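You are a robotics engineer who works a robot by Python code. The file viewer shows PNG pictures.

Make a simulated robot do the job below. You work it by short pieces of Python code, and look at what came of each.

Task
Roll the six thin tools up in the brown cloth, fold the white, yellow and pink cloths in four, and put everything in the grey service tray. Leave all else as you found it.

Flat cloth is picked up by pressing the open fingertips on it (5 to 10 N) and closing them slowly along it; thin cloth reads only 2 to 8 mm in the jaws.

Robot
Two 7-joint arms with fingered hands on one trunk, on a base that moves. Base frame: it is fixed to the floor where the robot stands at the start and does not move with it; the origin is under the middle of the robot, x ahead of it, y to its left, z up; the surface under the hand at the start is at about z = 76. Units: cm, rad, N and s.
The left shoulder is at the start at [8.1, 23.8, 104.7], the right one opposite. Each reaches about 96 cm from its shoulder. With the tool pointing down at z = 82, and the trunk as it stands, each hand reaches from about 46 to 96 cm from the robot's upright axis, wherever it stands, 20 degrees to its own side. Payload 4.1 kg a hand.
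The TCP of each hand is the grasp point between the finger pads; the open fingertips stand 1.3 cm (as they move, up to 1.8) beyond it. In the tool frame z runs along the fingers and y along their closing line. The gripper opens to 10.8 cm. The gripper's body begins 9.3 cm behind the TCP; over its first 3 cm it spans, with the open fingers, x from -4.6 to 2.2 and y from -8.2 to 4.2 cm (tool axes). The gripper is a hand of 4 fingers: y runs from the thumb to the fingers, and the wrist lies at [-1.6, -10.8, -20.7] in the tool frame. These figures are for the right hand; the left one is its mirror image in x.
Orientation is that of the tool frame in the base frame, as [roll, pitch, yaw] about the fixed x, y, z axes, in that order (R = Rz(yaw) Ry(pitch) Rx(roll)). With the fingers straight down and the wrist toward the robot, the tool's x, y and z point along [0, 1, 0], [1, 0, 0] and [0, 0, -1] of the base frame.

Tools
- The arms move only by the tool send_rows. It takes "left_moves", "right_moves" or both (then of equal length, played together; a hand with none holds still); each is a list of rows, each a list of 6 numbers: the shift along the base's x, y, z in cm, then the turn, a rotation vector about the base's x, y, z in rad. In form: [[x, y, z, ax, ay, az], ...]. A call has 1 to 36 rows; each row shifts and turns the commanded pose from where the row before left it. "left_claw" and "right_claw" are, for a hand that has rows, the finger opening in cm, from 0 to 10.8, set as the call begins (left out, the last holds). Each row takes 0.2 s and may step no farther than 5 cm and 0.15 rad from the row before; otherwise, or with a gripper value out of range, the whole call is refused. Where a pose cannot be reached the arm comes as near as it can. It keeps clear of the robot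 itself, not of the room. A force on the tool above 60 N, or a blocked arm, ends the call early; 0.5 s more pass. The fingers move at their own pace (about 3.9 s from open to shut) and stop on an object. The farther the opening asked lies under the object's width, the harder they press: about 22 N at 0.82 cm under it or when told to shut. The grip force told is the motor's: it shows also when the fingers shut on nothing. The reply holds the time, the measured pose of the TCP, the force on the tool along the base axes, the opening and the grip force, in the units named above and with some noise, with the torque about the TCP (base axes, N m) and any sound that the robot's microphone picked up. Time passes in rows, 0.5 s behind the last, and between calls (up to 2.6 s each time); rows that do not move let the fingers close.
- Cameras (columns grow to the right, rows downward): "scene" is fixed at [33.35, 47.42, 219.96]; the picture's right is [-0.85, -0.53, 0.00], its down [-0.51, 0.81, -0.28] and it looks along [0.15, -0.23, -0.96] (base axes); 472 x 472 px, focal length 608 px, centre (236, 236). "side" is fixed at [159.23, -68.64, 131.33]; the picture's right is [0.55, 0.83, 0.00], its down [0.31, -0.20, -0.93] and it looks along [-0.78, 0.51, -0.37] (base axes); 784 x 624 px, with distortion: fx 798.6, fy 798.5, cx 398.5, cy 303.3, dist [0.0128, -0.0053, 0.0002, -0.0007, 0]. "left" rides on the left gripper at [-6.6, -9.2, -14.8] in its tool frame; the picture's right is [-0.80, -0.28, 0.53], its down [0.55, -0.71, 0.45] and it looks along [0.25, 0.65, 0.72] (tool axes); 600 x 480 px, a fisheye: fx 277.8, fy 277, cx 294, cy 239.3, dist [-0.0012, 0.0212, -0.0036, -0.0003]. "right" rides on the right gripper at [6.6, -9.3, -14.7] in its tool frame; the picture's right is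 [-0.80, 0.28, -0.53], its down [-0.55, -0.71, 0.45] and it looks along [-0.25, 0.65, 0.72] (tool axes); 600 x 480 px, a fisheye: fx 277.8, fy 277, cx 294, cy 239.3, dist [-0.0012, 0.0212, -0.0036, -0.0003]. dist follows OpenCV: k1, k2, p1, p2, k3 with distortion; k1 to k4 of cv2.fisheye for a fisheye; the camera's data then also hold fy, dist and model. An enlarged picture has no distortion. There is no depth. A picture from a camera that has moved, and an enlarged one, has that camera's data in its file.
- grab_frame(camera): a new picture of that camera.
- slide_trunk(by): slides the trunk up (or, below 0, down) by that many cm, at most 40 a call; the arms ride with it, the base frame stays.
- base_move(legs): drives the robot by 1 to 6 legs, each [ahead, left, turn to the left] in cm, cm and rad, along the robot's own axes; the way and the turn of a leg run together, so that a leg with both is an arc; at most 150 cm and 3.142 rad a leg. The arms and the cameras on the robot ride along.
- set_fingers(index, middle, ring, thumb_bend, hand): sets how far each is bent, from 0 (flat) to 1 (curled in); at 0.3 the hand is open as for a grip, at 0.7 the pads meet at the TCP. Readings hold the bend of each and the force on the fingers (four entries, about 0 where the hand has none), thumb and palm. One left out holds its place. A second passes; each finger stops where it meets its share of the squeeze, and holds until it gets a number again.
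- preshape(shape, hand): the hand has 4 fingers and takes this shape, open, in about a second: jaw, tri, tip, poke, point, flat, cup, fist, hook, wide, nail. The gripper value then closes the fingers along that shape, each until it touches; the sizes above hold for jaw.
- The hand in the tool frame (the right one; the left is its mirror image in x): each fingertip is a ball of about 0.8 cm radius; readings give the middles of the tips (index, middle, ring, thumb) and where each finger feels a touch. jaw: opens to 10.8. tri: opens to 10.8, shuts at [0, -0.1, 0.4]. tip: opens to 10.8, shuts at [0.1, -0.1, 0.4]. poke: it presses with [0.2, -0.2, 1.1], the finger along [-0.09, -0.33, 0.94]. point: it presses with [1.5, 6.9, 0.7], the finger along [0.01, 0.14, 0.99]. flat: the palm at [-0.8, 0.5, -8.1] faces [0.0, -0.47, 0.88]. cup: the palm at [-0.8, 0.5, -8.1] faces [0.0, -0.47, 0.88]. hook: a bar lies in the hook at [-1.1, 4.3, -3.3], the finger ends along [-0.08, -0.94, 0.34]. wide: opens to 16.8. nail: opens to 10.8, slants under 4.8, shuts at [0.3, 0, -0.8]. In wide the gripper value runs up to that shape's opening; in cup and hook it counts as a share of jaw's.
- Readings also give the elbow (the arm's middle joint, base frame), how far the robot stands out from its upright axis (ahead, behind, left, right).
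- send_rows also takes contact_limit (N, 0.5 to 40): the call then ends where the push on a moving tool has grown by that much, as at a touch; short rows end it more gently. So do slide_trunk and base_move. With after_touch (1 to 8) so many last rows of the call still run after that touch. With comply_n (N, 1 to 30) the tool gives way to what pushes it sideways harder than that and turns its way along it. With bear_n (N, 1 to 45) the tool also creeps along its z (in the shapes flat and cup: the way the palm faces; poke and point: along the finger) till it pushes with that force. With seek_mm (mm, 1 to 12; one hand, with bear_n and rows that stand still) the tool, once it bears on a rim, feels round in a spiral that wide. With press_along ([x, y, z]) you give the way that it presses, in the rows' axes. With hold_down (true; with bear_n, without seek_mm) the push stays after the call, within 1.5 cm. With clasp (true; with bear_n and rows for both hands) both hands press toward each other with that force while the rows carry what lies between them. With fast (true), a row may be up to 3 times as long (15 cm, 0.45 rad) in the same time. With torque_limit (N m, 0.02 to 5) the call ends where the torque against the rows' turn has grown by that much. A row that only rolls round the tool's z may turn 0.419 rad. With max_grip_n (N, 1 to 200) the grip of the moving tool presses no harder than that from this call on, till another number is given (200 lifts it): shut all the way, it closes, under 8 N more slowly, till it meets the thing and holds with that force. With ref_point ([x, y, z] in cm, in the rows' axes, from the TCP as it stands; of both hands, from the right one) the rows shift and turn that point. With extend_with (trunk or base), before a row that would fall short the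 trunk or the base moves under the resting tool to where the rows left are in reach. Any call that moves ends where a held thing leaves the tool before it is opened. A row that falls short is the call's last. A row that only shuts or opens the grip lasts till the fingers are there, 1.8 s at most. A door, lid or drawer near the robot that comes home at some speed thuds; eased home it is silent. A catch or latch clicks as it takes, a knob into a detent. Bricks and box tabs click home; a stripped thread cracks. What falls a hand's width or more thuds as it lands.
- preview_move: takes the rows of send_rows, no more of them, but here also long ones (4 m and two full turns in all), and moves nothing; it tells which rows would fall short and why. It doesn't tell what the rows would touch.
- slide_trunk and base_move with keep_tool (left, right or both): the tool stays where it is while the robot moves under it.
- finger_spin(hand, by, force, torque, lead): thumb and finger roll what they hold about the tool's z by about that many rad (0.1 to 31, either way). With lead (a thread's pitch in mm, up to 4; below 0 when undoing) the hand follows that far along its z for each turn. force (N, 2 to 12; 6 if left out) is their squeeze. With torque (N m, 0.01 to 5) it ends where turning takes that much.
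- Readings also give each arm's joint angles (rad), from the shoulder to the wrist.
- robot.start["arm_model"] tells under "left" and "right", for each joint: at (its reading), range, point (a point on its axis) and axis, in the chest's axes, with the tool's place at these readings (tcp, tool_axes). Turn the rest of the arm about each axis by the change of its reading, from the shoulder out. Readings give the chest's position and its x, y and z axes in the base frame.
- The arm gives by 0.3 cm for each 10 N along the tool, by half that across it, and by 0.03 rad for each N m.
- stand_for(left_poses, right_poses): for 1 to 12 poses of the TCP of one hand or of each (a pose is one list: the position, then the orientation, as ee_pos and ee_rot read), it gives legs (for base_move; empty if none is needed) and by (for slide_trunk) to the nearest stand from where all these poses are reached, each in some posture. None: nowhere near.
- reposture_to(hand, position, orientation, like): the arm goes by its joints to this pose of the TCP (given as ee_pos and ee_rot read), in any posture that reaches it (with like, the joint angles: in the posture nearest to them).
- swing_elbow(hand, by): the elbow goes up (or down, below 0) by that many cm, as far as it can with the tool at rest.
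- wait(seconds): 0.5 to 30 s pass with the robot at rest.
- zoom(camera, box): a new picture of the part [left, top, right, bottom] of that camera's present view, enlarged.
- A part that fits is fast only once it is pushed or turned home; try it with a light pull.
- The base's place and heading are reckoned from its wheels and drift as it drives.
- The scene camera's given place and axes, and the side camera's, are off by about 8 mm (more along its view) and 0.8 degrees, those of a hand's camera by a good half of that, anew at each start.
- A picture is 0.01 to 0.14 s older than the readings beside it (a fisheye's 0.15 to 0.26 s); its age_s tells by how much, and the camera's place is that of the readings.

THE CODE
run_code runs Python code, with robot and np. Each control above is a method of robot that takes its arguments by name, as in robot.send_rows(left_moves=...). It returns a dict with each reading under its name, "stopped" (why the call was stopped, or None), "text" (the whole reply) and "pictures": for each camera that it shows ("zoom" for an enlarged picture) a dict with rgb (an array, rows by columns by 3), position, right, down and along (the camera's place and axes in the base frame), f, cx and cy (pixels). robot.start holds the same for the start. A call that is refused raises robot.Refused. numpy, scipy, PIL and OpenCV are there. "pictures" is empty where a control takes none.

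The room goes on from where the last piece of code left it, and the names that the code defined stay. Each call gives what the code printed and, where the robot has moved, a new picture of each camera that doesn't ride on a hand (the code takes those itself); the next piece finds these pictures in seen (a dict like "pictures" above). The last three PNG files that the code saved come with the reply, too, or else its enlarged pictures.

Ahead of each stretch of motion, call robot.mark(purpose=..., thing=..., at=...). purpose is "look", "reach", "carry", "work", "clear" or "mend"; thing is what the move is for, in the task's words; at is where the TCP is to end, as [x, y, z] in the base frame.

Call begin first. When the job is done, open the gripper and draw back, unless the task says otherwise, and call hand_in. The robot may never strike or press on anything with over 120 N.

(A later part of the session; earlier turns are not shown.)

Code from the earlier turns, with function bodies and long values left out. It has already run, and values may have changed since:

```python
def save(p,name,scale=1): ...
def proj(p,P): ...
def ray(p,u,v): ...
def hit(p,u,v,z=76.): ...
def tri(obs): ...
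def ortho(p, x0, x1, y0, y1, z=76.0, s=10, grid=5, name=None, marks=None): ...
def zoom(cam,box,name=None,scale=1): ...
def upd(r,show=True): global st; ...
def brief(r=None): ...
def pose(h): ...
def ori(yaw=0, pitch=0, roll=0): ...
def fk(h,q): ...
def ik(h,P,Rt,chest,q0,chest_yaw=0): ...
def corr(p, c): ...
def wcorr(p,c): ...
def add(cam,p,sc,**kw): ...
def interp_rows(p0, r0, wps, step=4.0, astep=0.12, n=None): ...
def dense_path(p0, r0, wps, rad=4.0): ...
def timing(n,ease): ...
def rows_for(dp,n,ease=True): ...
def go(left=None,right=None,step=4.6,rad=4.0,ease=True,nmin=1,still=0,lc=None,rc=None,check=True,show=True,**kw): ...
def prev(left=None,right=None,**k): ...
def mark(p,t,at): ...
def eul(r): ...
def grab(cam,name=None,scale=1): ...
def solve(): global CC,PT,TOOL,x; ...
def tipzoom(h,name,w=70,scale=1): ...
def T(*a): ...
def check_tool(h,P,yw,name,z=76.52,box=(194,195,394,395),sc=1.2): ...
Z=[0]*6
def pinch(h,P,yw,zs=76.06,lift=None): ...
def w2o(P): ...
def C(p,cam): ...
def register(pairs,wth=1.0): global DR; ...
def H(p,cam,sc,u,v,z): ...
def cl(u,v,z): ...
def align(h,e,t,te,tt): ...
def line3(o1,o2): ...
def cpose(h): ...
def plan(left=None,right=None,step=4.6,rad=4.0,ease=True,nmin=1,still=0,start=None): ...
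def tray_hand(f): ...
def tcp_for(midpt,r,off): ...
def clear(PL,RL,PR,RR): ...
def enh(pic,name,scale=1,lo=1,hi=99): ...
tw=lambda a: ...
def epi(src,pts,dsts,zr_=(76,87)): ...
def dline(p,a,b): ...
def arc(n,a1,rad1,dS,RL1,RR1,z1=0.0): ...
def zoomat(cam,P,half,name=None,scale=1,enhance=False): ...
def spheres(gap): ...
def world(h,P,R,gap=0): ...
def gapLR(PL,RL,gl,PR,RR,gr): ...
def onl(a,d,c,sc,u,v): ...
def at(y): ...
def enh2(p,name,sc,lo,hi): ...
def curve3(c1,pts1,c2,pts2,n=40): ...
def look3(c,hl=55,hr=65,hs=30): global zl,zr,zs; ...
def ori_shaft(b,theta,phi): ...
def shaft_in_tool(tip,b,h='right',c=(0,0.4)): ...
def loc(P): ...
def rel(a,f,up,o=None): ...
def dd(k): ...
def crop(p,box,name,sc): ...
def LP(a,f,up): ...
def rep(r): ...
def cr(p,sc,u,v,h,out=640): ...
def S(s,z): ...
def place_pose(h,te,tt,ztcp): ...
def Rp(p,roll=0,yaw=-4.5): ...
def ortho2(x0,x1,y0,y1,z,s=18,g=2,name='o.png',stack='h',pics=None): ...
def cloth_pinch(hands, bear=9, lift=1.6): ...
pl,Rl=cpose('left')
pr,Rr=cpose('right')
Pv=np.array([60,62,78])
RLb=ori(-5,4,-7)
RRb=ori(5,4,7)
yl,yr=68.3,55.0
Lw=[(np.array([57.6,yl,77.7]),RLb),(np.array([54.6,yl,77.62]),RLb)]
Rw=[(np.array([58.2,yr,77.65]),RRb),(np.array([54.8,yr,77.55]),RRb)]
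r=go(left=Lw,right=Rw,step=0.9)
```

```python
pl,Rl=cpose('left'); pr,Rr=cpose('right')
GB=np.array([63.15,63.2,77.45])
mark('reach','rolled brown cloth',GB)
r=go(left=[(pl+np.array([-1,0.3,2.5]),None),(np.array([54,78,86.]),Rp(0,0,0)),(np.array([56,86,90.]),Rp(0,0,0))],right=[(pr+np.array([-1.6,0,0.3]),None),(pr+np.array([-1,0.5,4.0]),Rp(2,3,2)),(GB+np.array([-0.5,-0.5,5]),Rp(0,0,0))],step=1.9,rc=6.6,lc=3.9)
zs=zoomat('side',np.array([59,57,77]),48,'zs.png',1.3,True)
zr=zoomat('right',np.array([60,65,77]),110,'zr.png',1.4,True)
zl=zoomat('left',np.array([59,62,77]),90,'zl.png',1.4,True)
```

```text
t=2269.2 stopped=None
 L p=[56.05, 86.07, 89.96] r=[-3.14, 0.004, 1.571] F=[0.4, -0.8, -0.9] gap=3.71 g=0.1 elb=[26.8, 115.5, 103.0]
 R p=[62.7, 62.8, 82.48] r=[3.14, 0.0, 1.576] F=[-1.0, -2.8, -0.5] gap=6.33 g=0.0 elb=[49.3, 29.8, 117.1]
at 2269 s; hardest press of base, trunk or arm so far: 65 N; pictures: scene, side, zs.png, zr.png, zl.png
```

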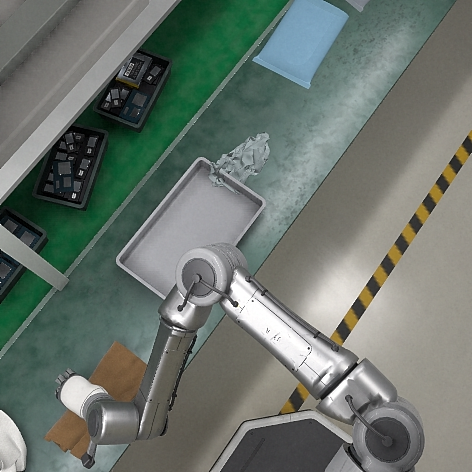

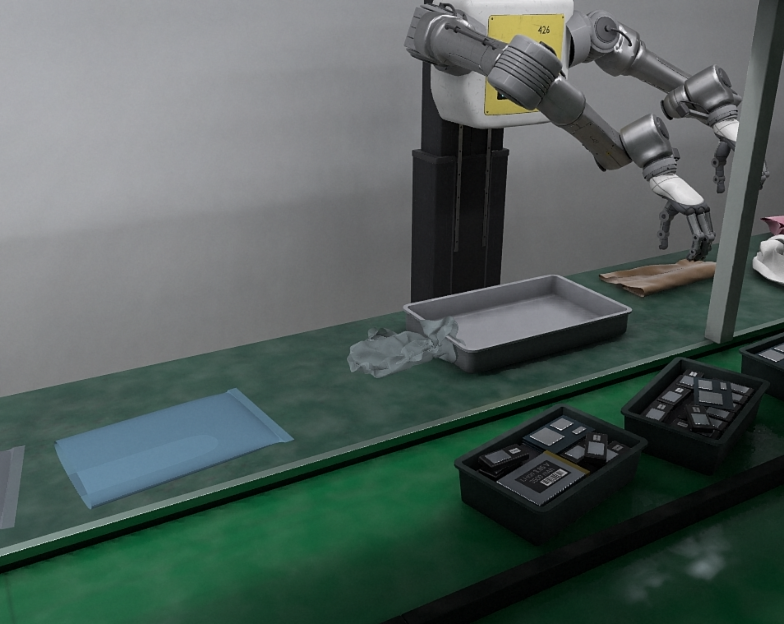

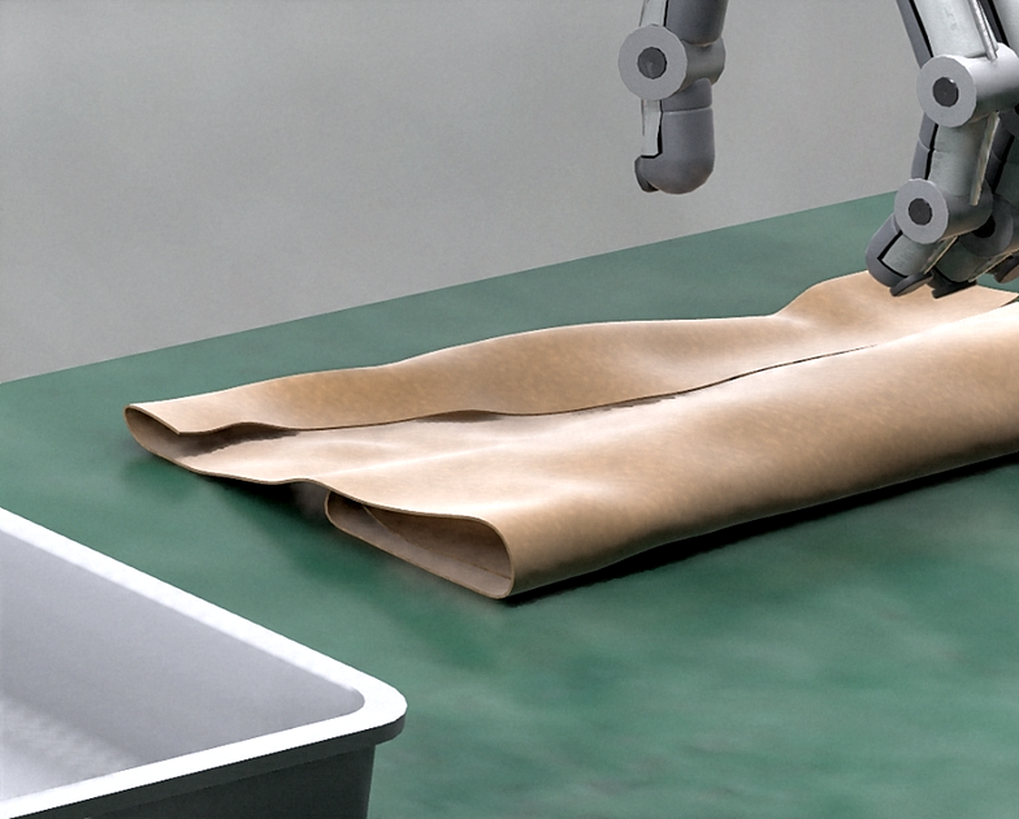

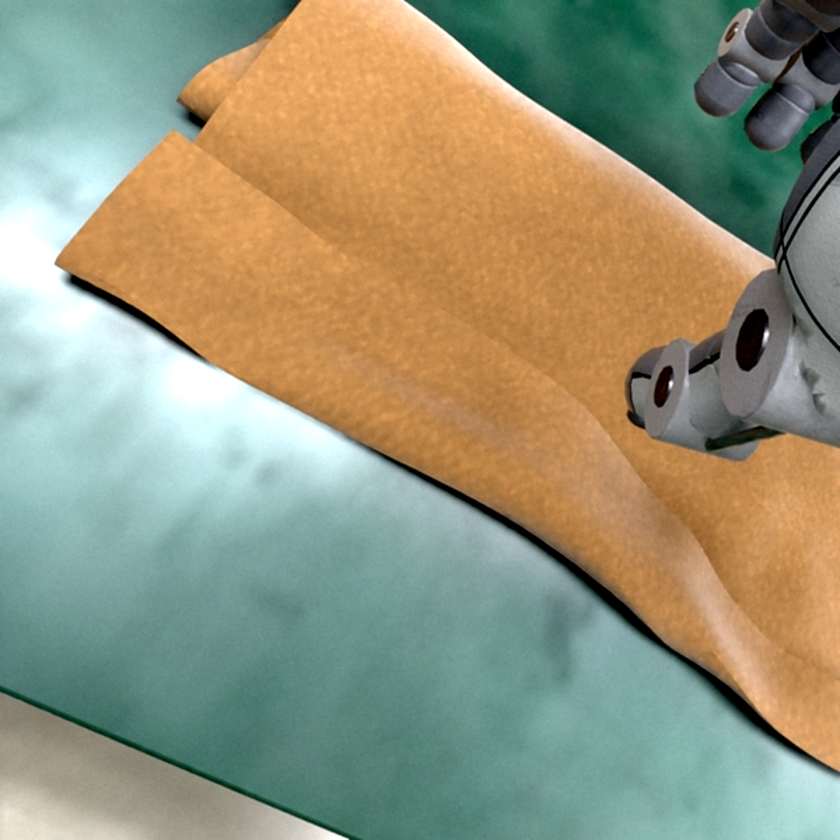

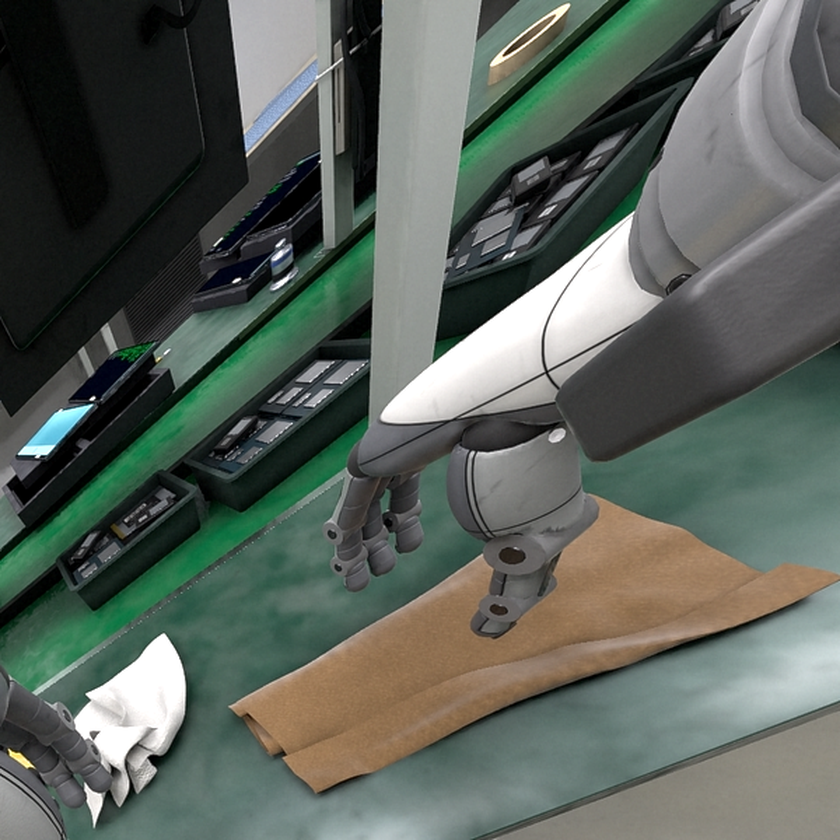

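```python
print([H(zr,'right',1.4,u_,v_,77.0).round(1) for u_,v_ in [(330,245),(450,320),(560,385),(600,425),(650,490),(700,545)]])
print('far side',[H(zr,'right',1.4,u_,v_,77.8).round(1) for u_,v_ in [(500,80),(620,150),(740,240)]])
print('fold',[H(zr,'right',1.4,u_,v_,76.6).round(1) for u_,v_ in [(210,360),(400,460),(580,565),(700,660)]])
print('crease',H(zr,'right',1.4,178,100,76.8),H(zs,'side',1.3,325,512,76.7))
o=ortho(C(seen['scene'],'scene'),48,88,-18,40,80.6,13,5,'o.png')
```

```text
[array([59.4, 70.1, 77. ]), array([59.2, 66.5, 77. ]), array([59.1, 63. , 77. ]), array([58.7, 61.5, 77. ]), array([57.8, 59.5, 77. ]), array([57.2, 57.5, 77. ])]
far side [array([65.7, 68.9, 77.8]), array([65.9, 64.6, 77.8]), array([65.5, 59.6, 77.8])]
fold [array([56.2, 70.7, 76.6]), array([56. , 65.8, 76.6]), array([55.6, 60.5, 76.6]), array([54.9, 56.4, 76.6])]
crease [60.7996819  75.06878449 76.8       ] [60.87542529 48.69377444 76.7       ]
at 2269 s; hardest press of base, trunk or arm so far: 65 N; pictures: o.png
```

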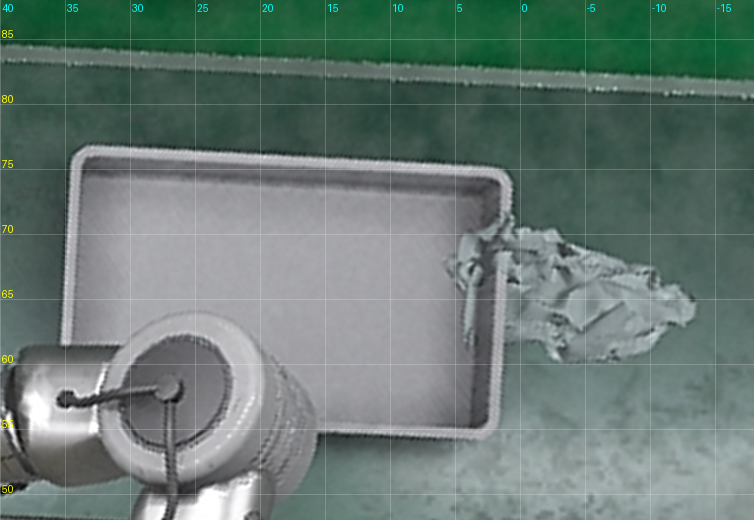

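```python
GB=np.array([63.4,62.5,77.5])
r=go(right=[(GB+np.array([0,0,2.5]),Rp(0,0,0)),(GB,Rp(0,0,0))],step=1.2,rc=6.1)
r=robot.send_rows(right_moves=[Z]*10,right_claw=0,max_grip_n=9); upd(r,True)
print(r['right_fingertips'],r['right_finger forces'])
zs=zoomat('side',np.array([61,58,77]),48,'zs.png',1.3,True)
zr=zoomat('right',np.array([62,67,77]),100,'zr.png',1.4,True)
zl=zoomat('left',np.array([62,68,77]),50,'zl.png',1.4,True)
```

```text
t=2270.7 stopped=None
 L p=[56.05, 86.06, 89.96] r=[3.142, 0.004, 1.571] F=[0.5, -0.8, -0.7] gap=3.71 g=0.0 elb=[26.9, 115.5, 102.9]
 R p=[63.36, 62.53, 77.44] r=[-3.14, 0.002, 1.567] F=[1.6, -1.8, 0.1] gap=6.08 g=0.1 elb=[48.89, 30.5, 113.6]
t=2275.6 stopped=None
 L p=[56.01, 86.06, 89.98] r=[3.142, 0.004, 1.571] F=[0.2, -1.0, -0.7] gap=3.71 g=0.1 elb=[26.9, 115.4, 102.9]
 R p=[63.37, 62.57, 77.86] r=[-3.138, 0.002, 1.567] F=[0.6, -1.9, 7.7] gap=1.11 g=4.9 elb=[49.0, 30.5, 113.9]
[[1.02, 1.02, 0.46], [-1.04, 0.82, 0.44], [-2.81, 0.47, 0.1], [-0.25, -2.96, 0.42]] [0.9, 0.7, 0.1, 0.0, 0.7, 0.1]
at 2276 s; hardest press of base, trunk or arm so far: 65 N; pictures: scene, side, zs.png, zr.png, zl.png
```

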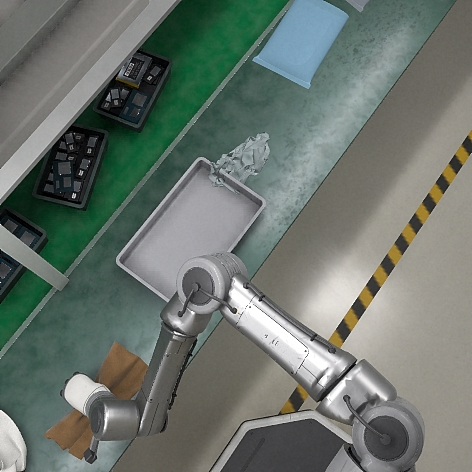

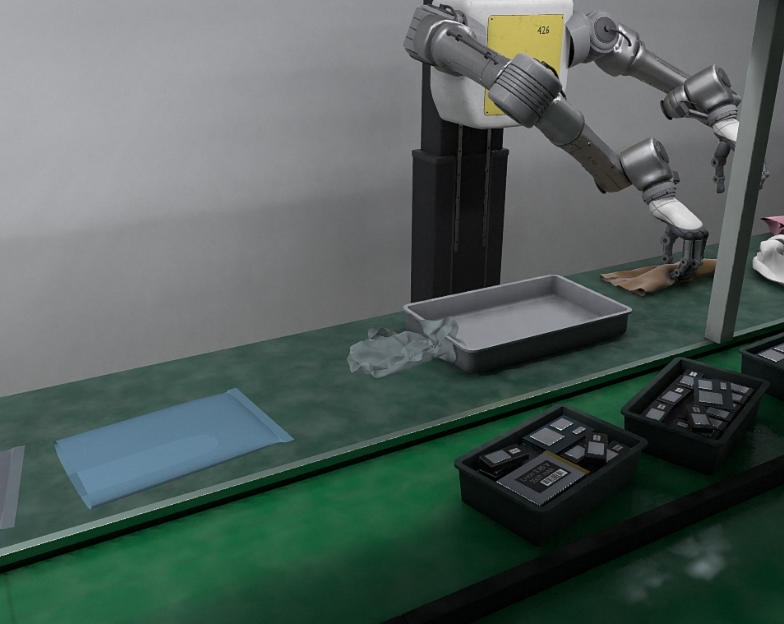

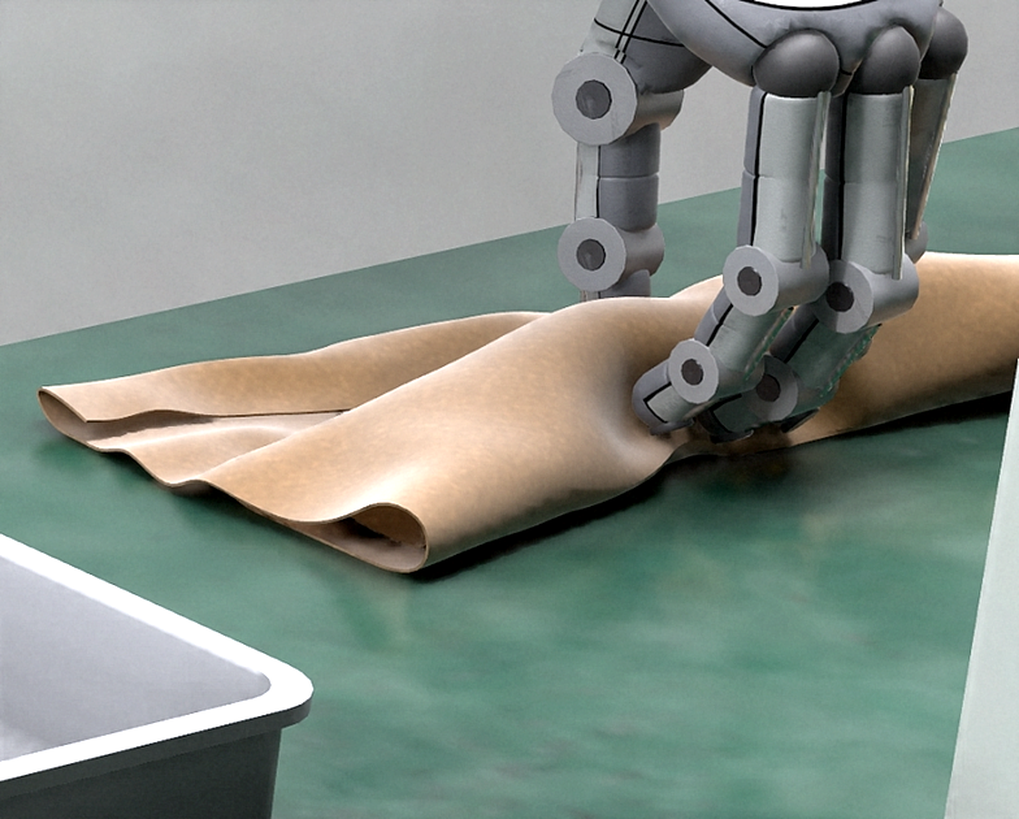

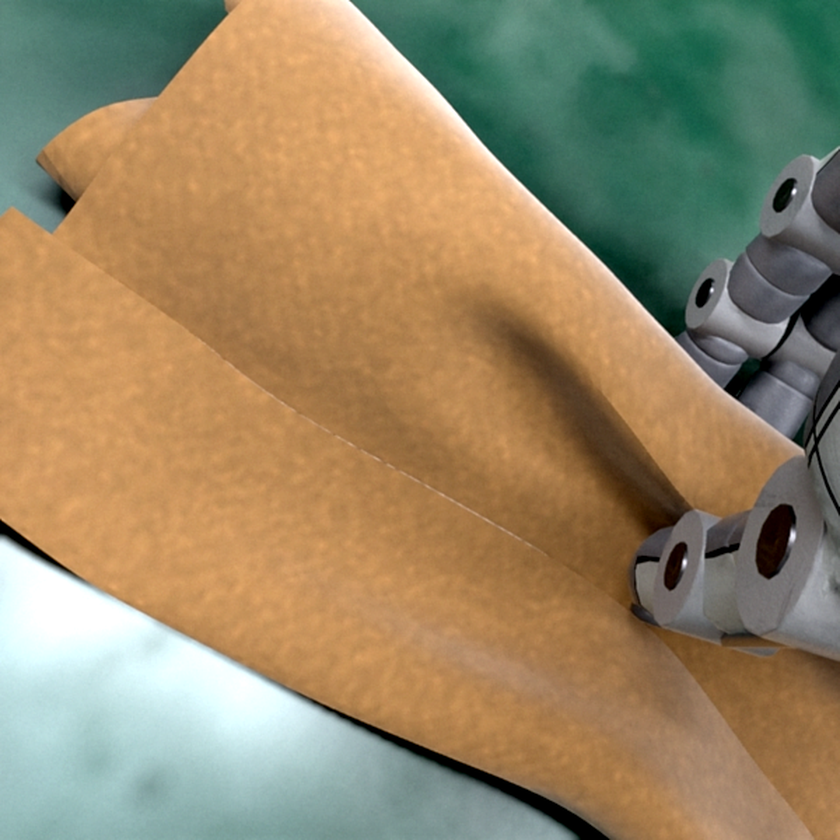

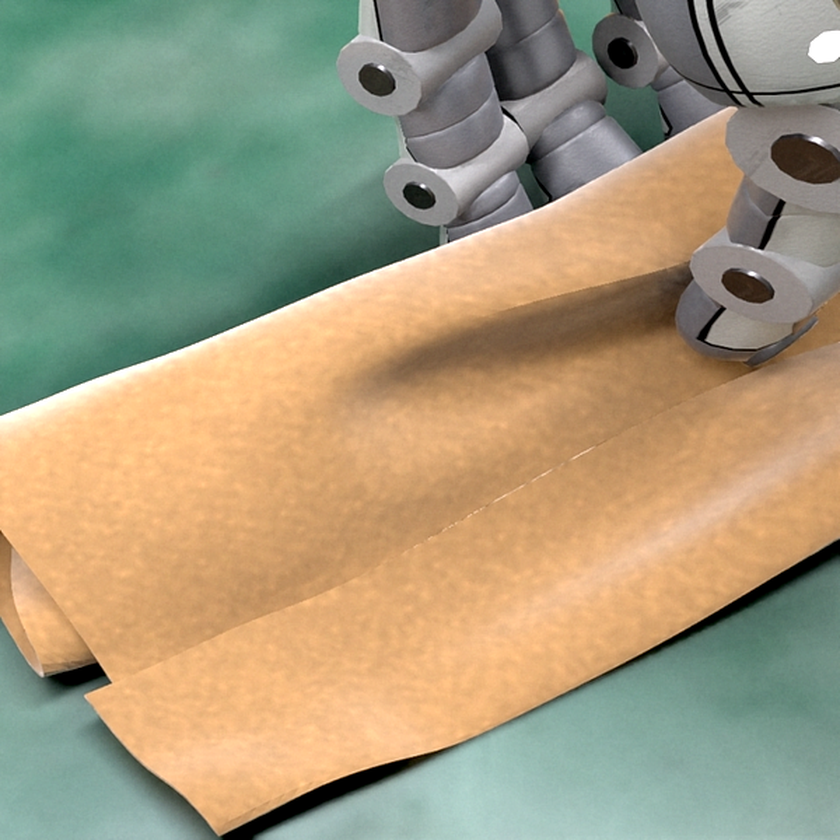

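```python
mark('carry','rolled brown cloth',[61.5,20,78])
r=robot.send_rows(right_moves=[[0,0,0.3,0,0,0],[0,0,0.2,0,0,0],Z,Z,[0,0,0.6,0,0,0],[0,0,0.9,0,0,0],[0,0,1.0,0,0,0]],right_claw=0,max_grip_n=12); upd(r,True)
print(r['right_fingertips'],r['right_finger forces'])
zs=zoomat('side',np.array([61,58,78]),55,'zs.png',1.3,True)
zr=zoomat('right',np.array([62,67,78]),100,'zr.png',1.4,True)
zl=zoomat('left',np.array([62,68,78]),55,'zl.png',1.4,True)
```

```text
t=2278.1 stopped=None
 L p=[56.05, 86.06, 89.96] r=[-3.14, 0.004, 1.571] F=[0.7, -1.2, -0.8] gap=3.71 g=0.0 elb=[26.9, 115.5, 103.0]
 R p=[63.38, 62.46, 80.45] r=[-3.14, 0.002, 1.566] F=[0.1, -3.3, -1.1] gap=0.35 g=12.0 elb=[49.2, 30.1, 115.9]
[[0.86, 0.54, 0.5], [-1.01, 0.29, 0.29], [-2.8, 0.13, -0.02], [0.0, -1.47, 0.21]] [0.0, 0.0, 0.0, 0.0, 0.0, 0.1]
at 2279 s; hardest press of base, trunk or arm so far: 65 N; pictures: scene, side, zs.png, zr.png, zl.png
```

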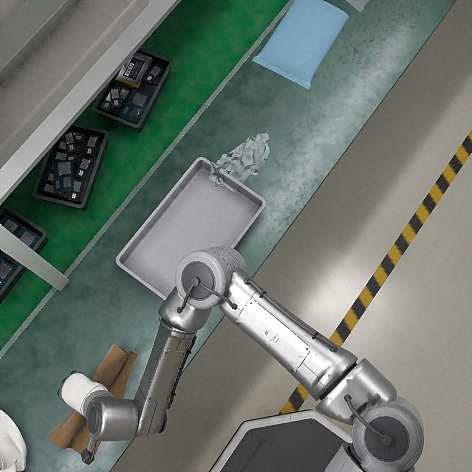

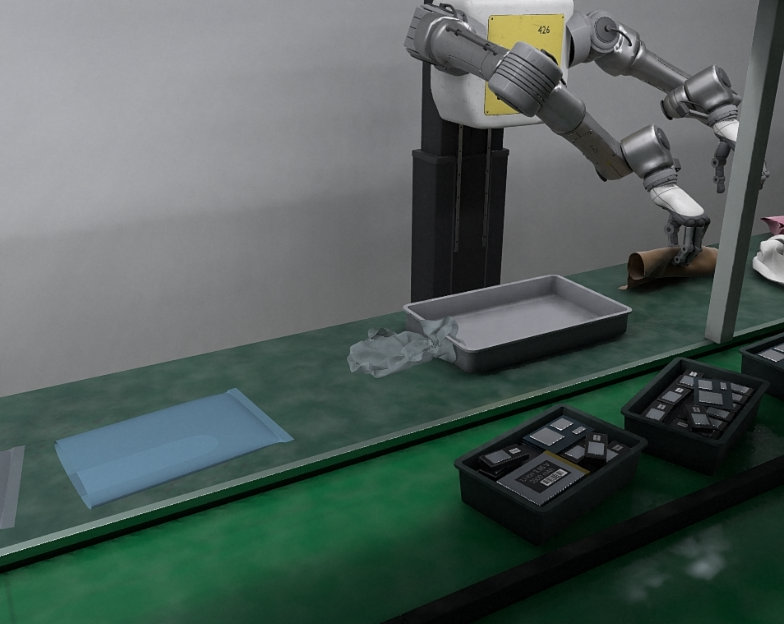

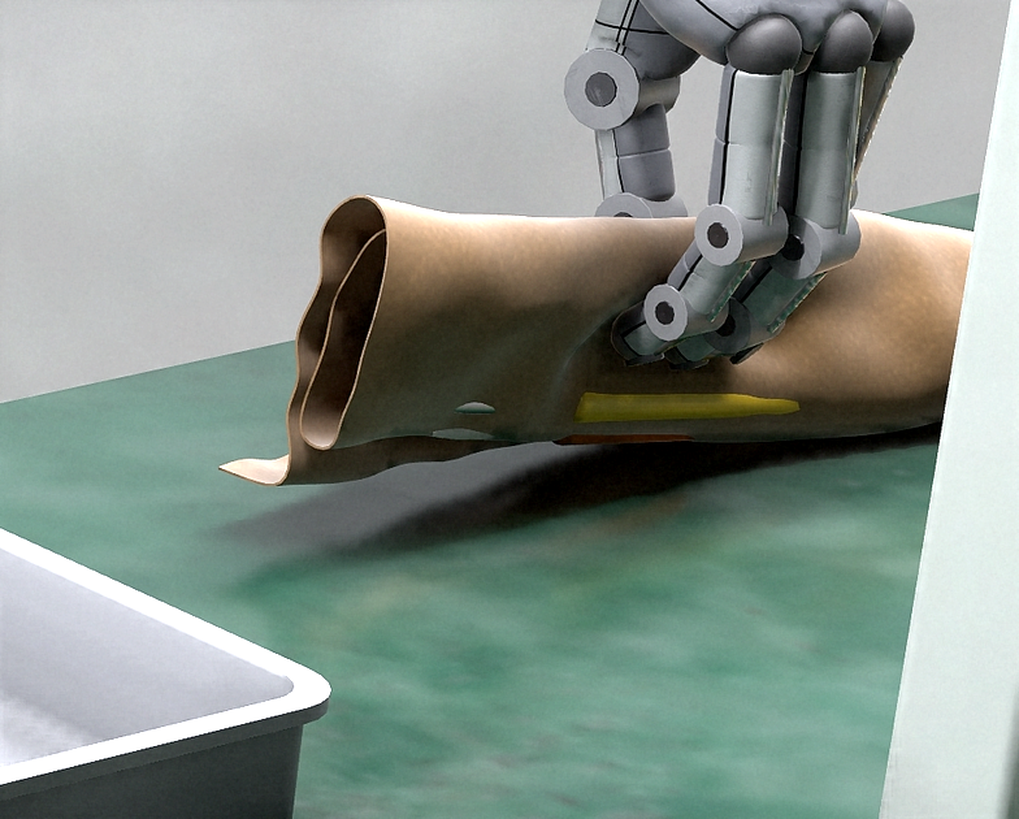

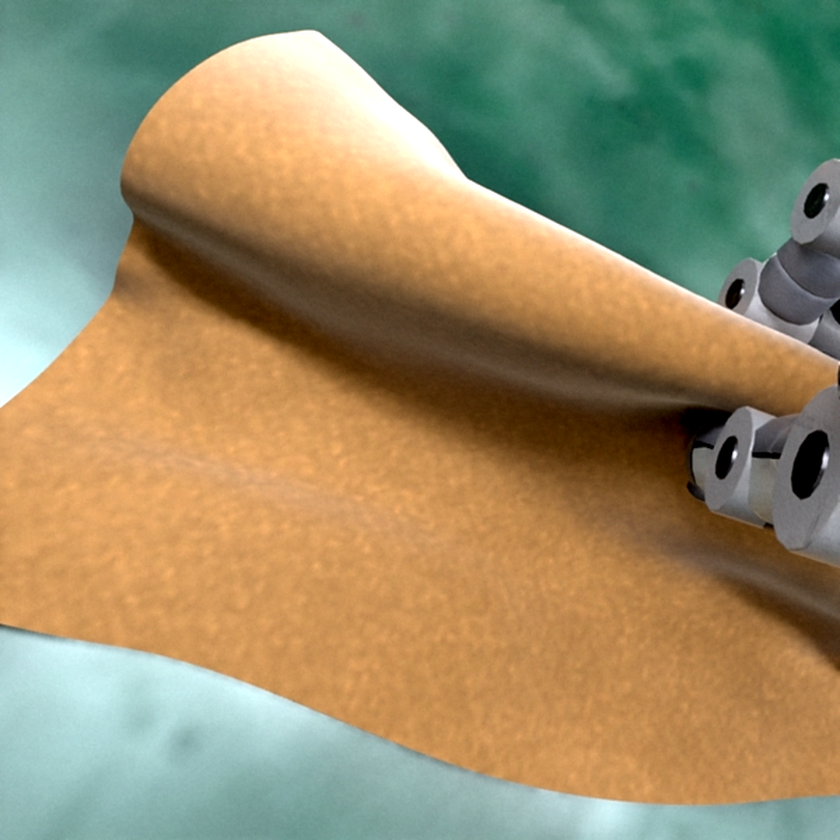

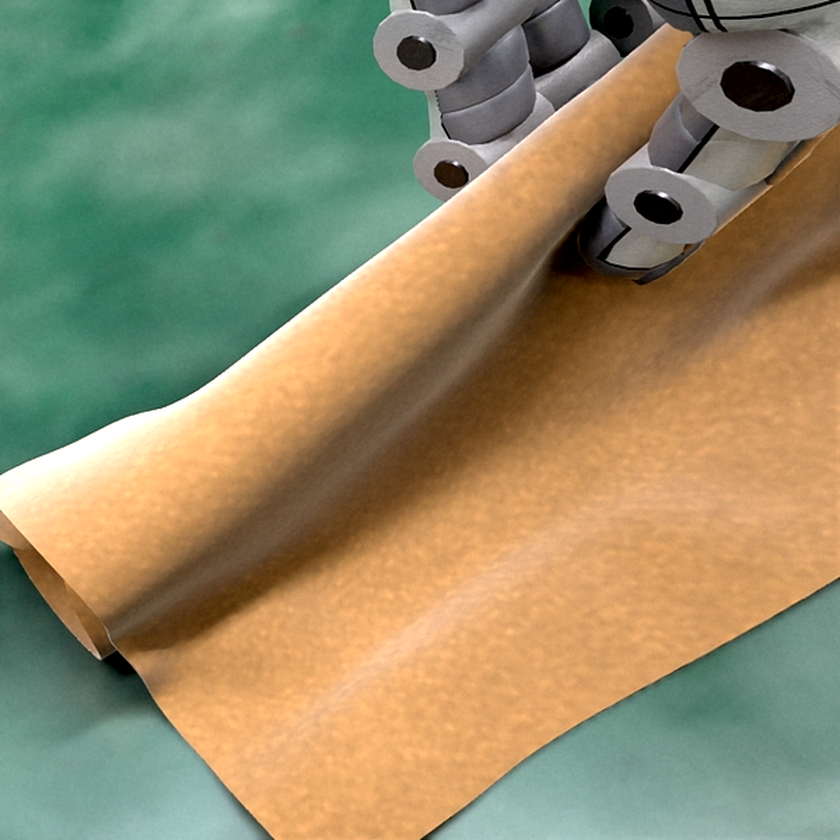

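```python
r=go(right=[(np.array([63.3,62.3,84.5]),Rp(0,6,0)),(np.array([63.5,58,92.5]),Rp(0,9,-2))],step=1.8)
zs=zoomat('side',np.array([63,57,87]),75,'zs.png',1.3,True)
zl=zoomat('left',np.array([63,66,88]),60,'zl.png',1.4,True)
zr=zoomat('right',np.array([63,64,88]),115,'zr.png',1.4,True)
```

```text
t=2281.4 stopped=None
 L p=[56.05, 86.05, 89.96] r=[3.142, 0.004, 1.571] F=[1.1, 0.1, 0.3] gap=3.71 g=0.1 elb=[26.7, 115.4, 103.2]
 R p=[63.5, 58.04, 92.53] r=[-3.136, -0.154, 1.53] F=[2.0, -1.0, -3.0] gap=0.01 g=11.8 elb=[47.0, 21.5, 123.5]
at 2283 s; hardest press of base, trunk or arm so far: 65 N; pictures: scene, side, zs.png, zl.png, zr.png
```

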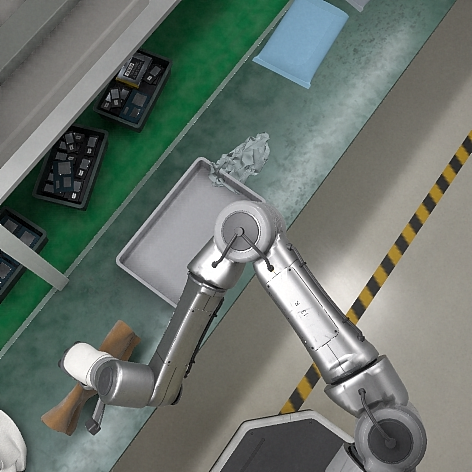

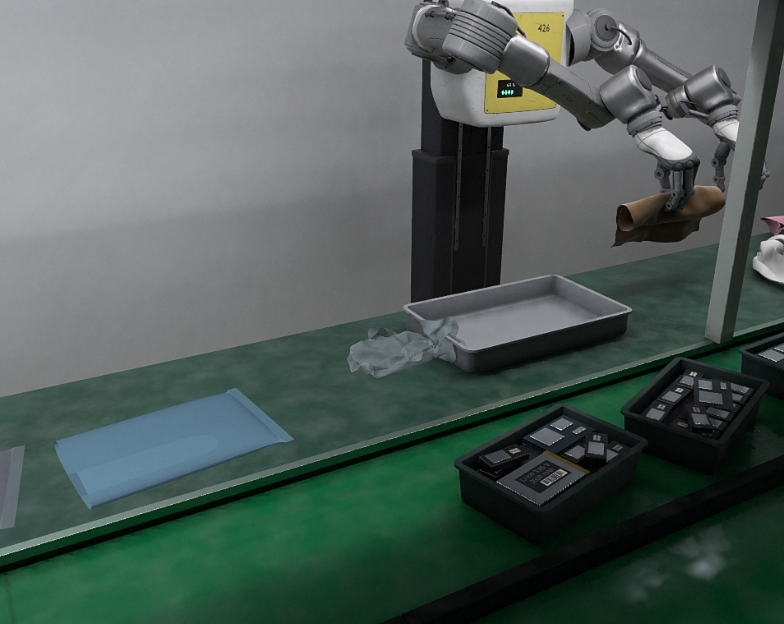

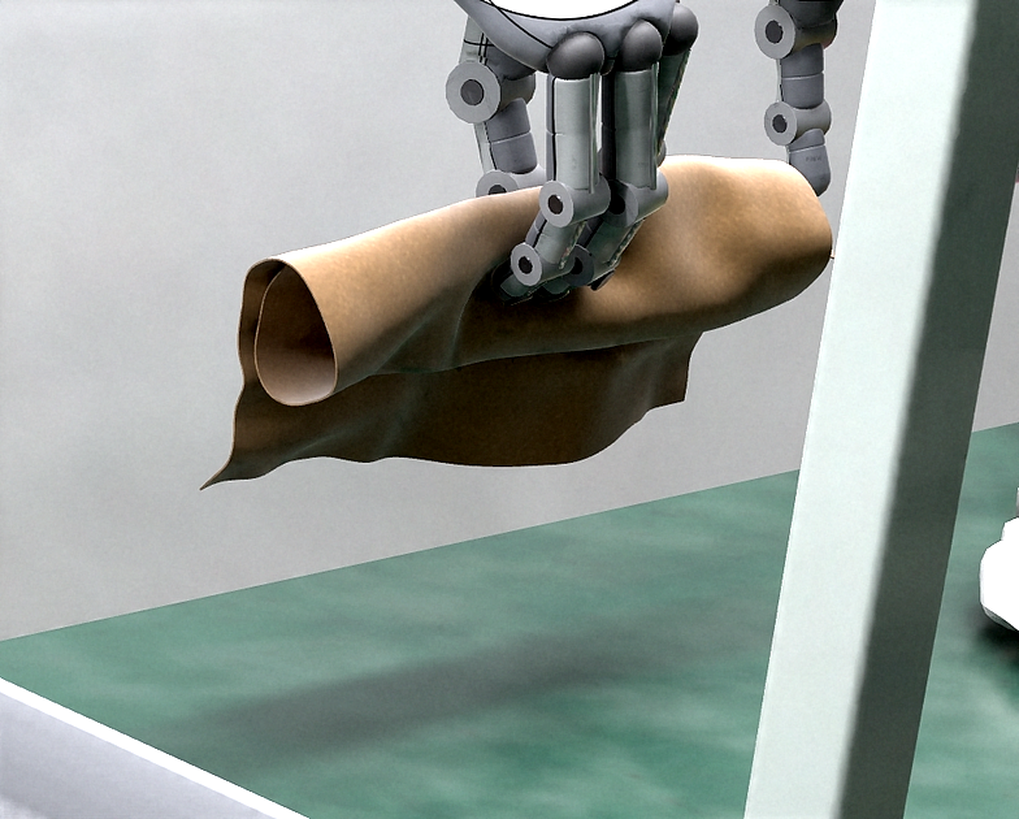

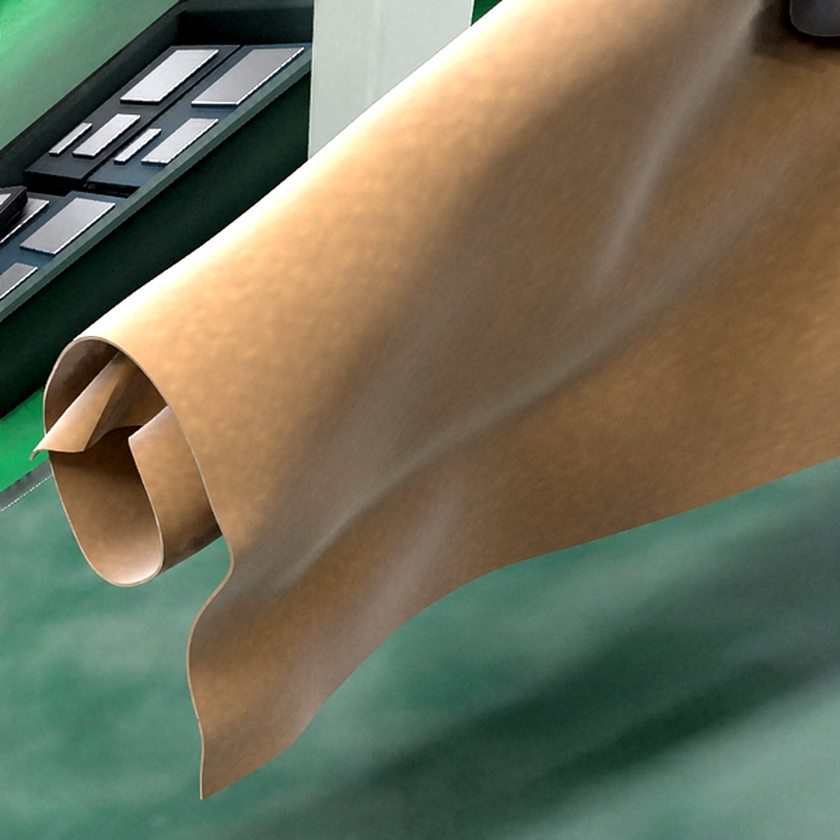

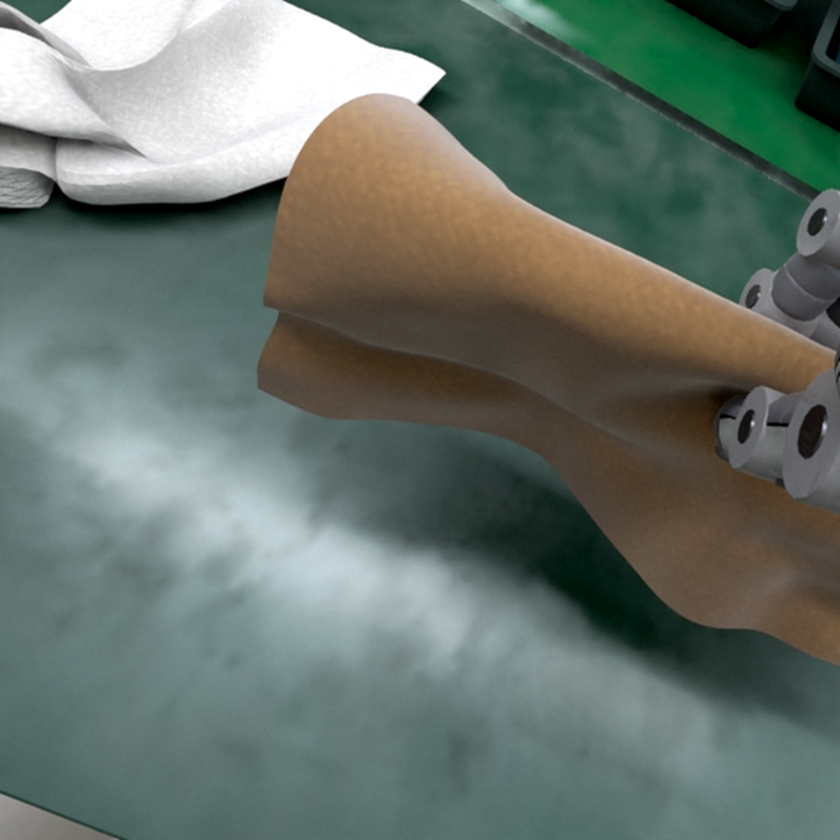

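```python
pr,Rr=pose('right')
zc=zoomat('scene',np.array([63,58,90]),75,'zc.png',1.4,True)
print('tail L corner',T(('left',zl,1.4,202,799),('right',zr,1.4,258,388))[0]-pr)
c=C(zs,'side')
def onx(pic,cam,sc,u_,v_,x):
    A=H(pic,cam,sc,u_,v_,80.0); B=H(pic,cam,sc,u_,v_,90.0); t=(x-A[0])/(B[0]-A[0]); return A+t*(B-A)
for nm,(u_,v_,x) in {'R top':(275,258,63.0),'R bottom':(297,405,63.5),'R tail':(200,490,60.5),'mid bottom':(520,355,64),'mid tail':(520,467,62),'L tail':(685,402,62)}.items(): print(nm,(onx(zs,'side',1.3,u_,v_,x)-pr).round(1))
print(prev(right=[(np.array([66,21,92.]),Rp(0,9,-3.5)),(np.array([61,21,81.]),Rp(0,9,-3.5))]))
```

```text
tail L corner [-3.09 12.28 -7.83]
R top [ -0.5 -14.3   1.8]
R bottom [  0.  -12.9  -3.3]
R tail [ -3.  -13.9  -7. ]
mid bottom [ 0.5 -2.4 -3. ]
mid tail [-1.5  1.  -8.2]
L tail [-1.5  9.8 -7.2]
every row is in reach
right fingertips at the last pose, as now bent (base frame): [[61.3, 21.9, 80.6], [61.1, 20.2, 80.4], [61.0, 18.2, 80.5], [59.5, 21.1, 80.6]]
None
at 2283 s; hardest press of base, trunk or arm so far: 65 N; pictures: scene, side, zc.png
```

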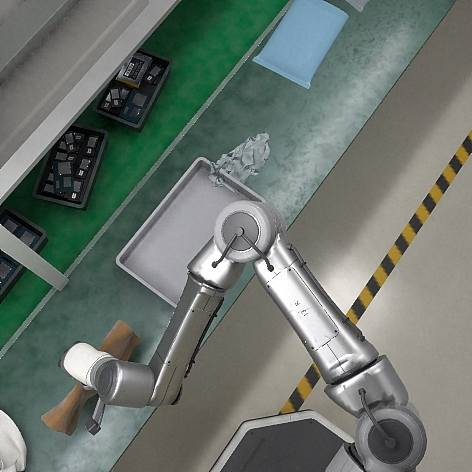

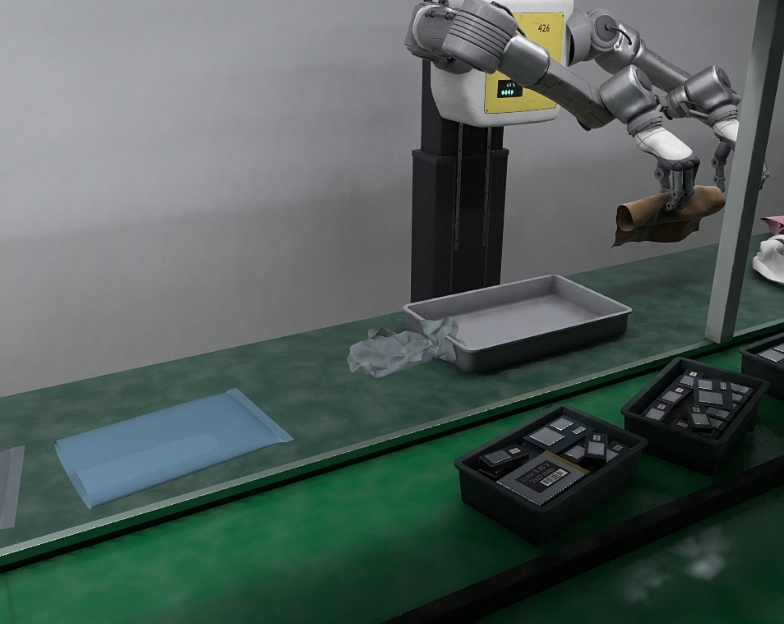

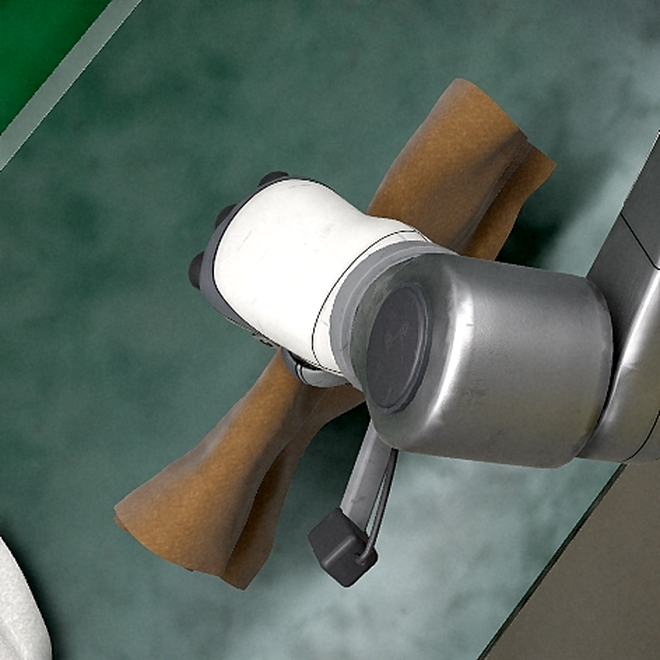

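```python
Rt=Rp(0,9,-3.5)
def ty(x): return 19.8-(x-64)*0.06
mark('carry','rolled brown cloth',[61.2,20,79.2])
r=go(right=[(np.array([66,38,92.]),Rt),(np.array([70.3,ty(70.3)+1.0,89.5]),Rt),(np.array([70.3,ty(70.3),85.3]),Rt)],step=3.3)
zs0=zoomat('side',np.array([66,18,81]),110,'zs0.png',1.2,True)
r=go(right=[(np.array([x,ty(x),z]),Rt) for x,z in [(69.2,83.7),(66.5,83.3),(63.4,81.6)]],step=1.1)
zs=zoomat('side',np.array([65,18,79]),110,'zs.png',1.3,True)
zc=zoomat('scene',np.array([65,18,79]),80,'zc.png',1.4,True)
zr=zoomat('right',np.array([64,27,78]),110,'zr.png',1.4,True)
```

```text
t=2286.0 stopped=None
 L p=[56.03, 85.96, 90.06] r=[-3.14, 0.002, 1.571] F=[1.1, -0.5, 0.7] gap=3.71 g=0.1 elb=[26.7, 115.5, 103.0]
 R p=[70.29, 19.2, 85.22] r=[3.14, -0.159, 1.515] F=[1.2, -2.3, -1.6] gap=0.01 g=11.9 elb=[31.8, 4.0, 123.5]
t=2290.0 stopped=None
 L p=[56.02, 85.96, 90.03] r=[3.142, 0.002, 1.571] F=[0.9, 0.1, 0.5] gap=3.71 g=0.1 elb=[26.6, 115.4, 103.1]
 R p=[63.42, 20.03, 81.65] r=[3.14, -0.159, 1.508] F=[1.6, -3.9, -1.8] gap=0.02 g=12.5 elb=[27.3, 1.5, 120.5]
at 2291 s; hardest press of base, trunk or arm so far: 65 N; pictures: scene, side, zs.png, zc.png, zr.png
```

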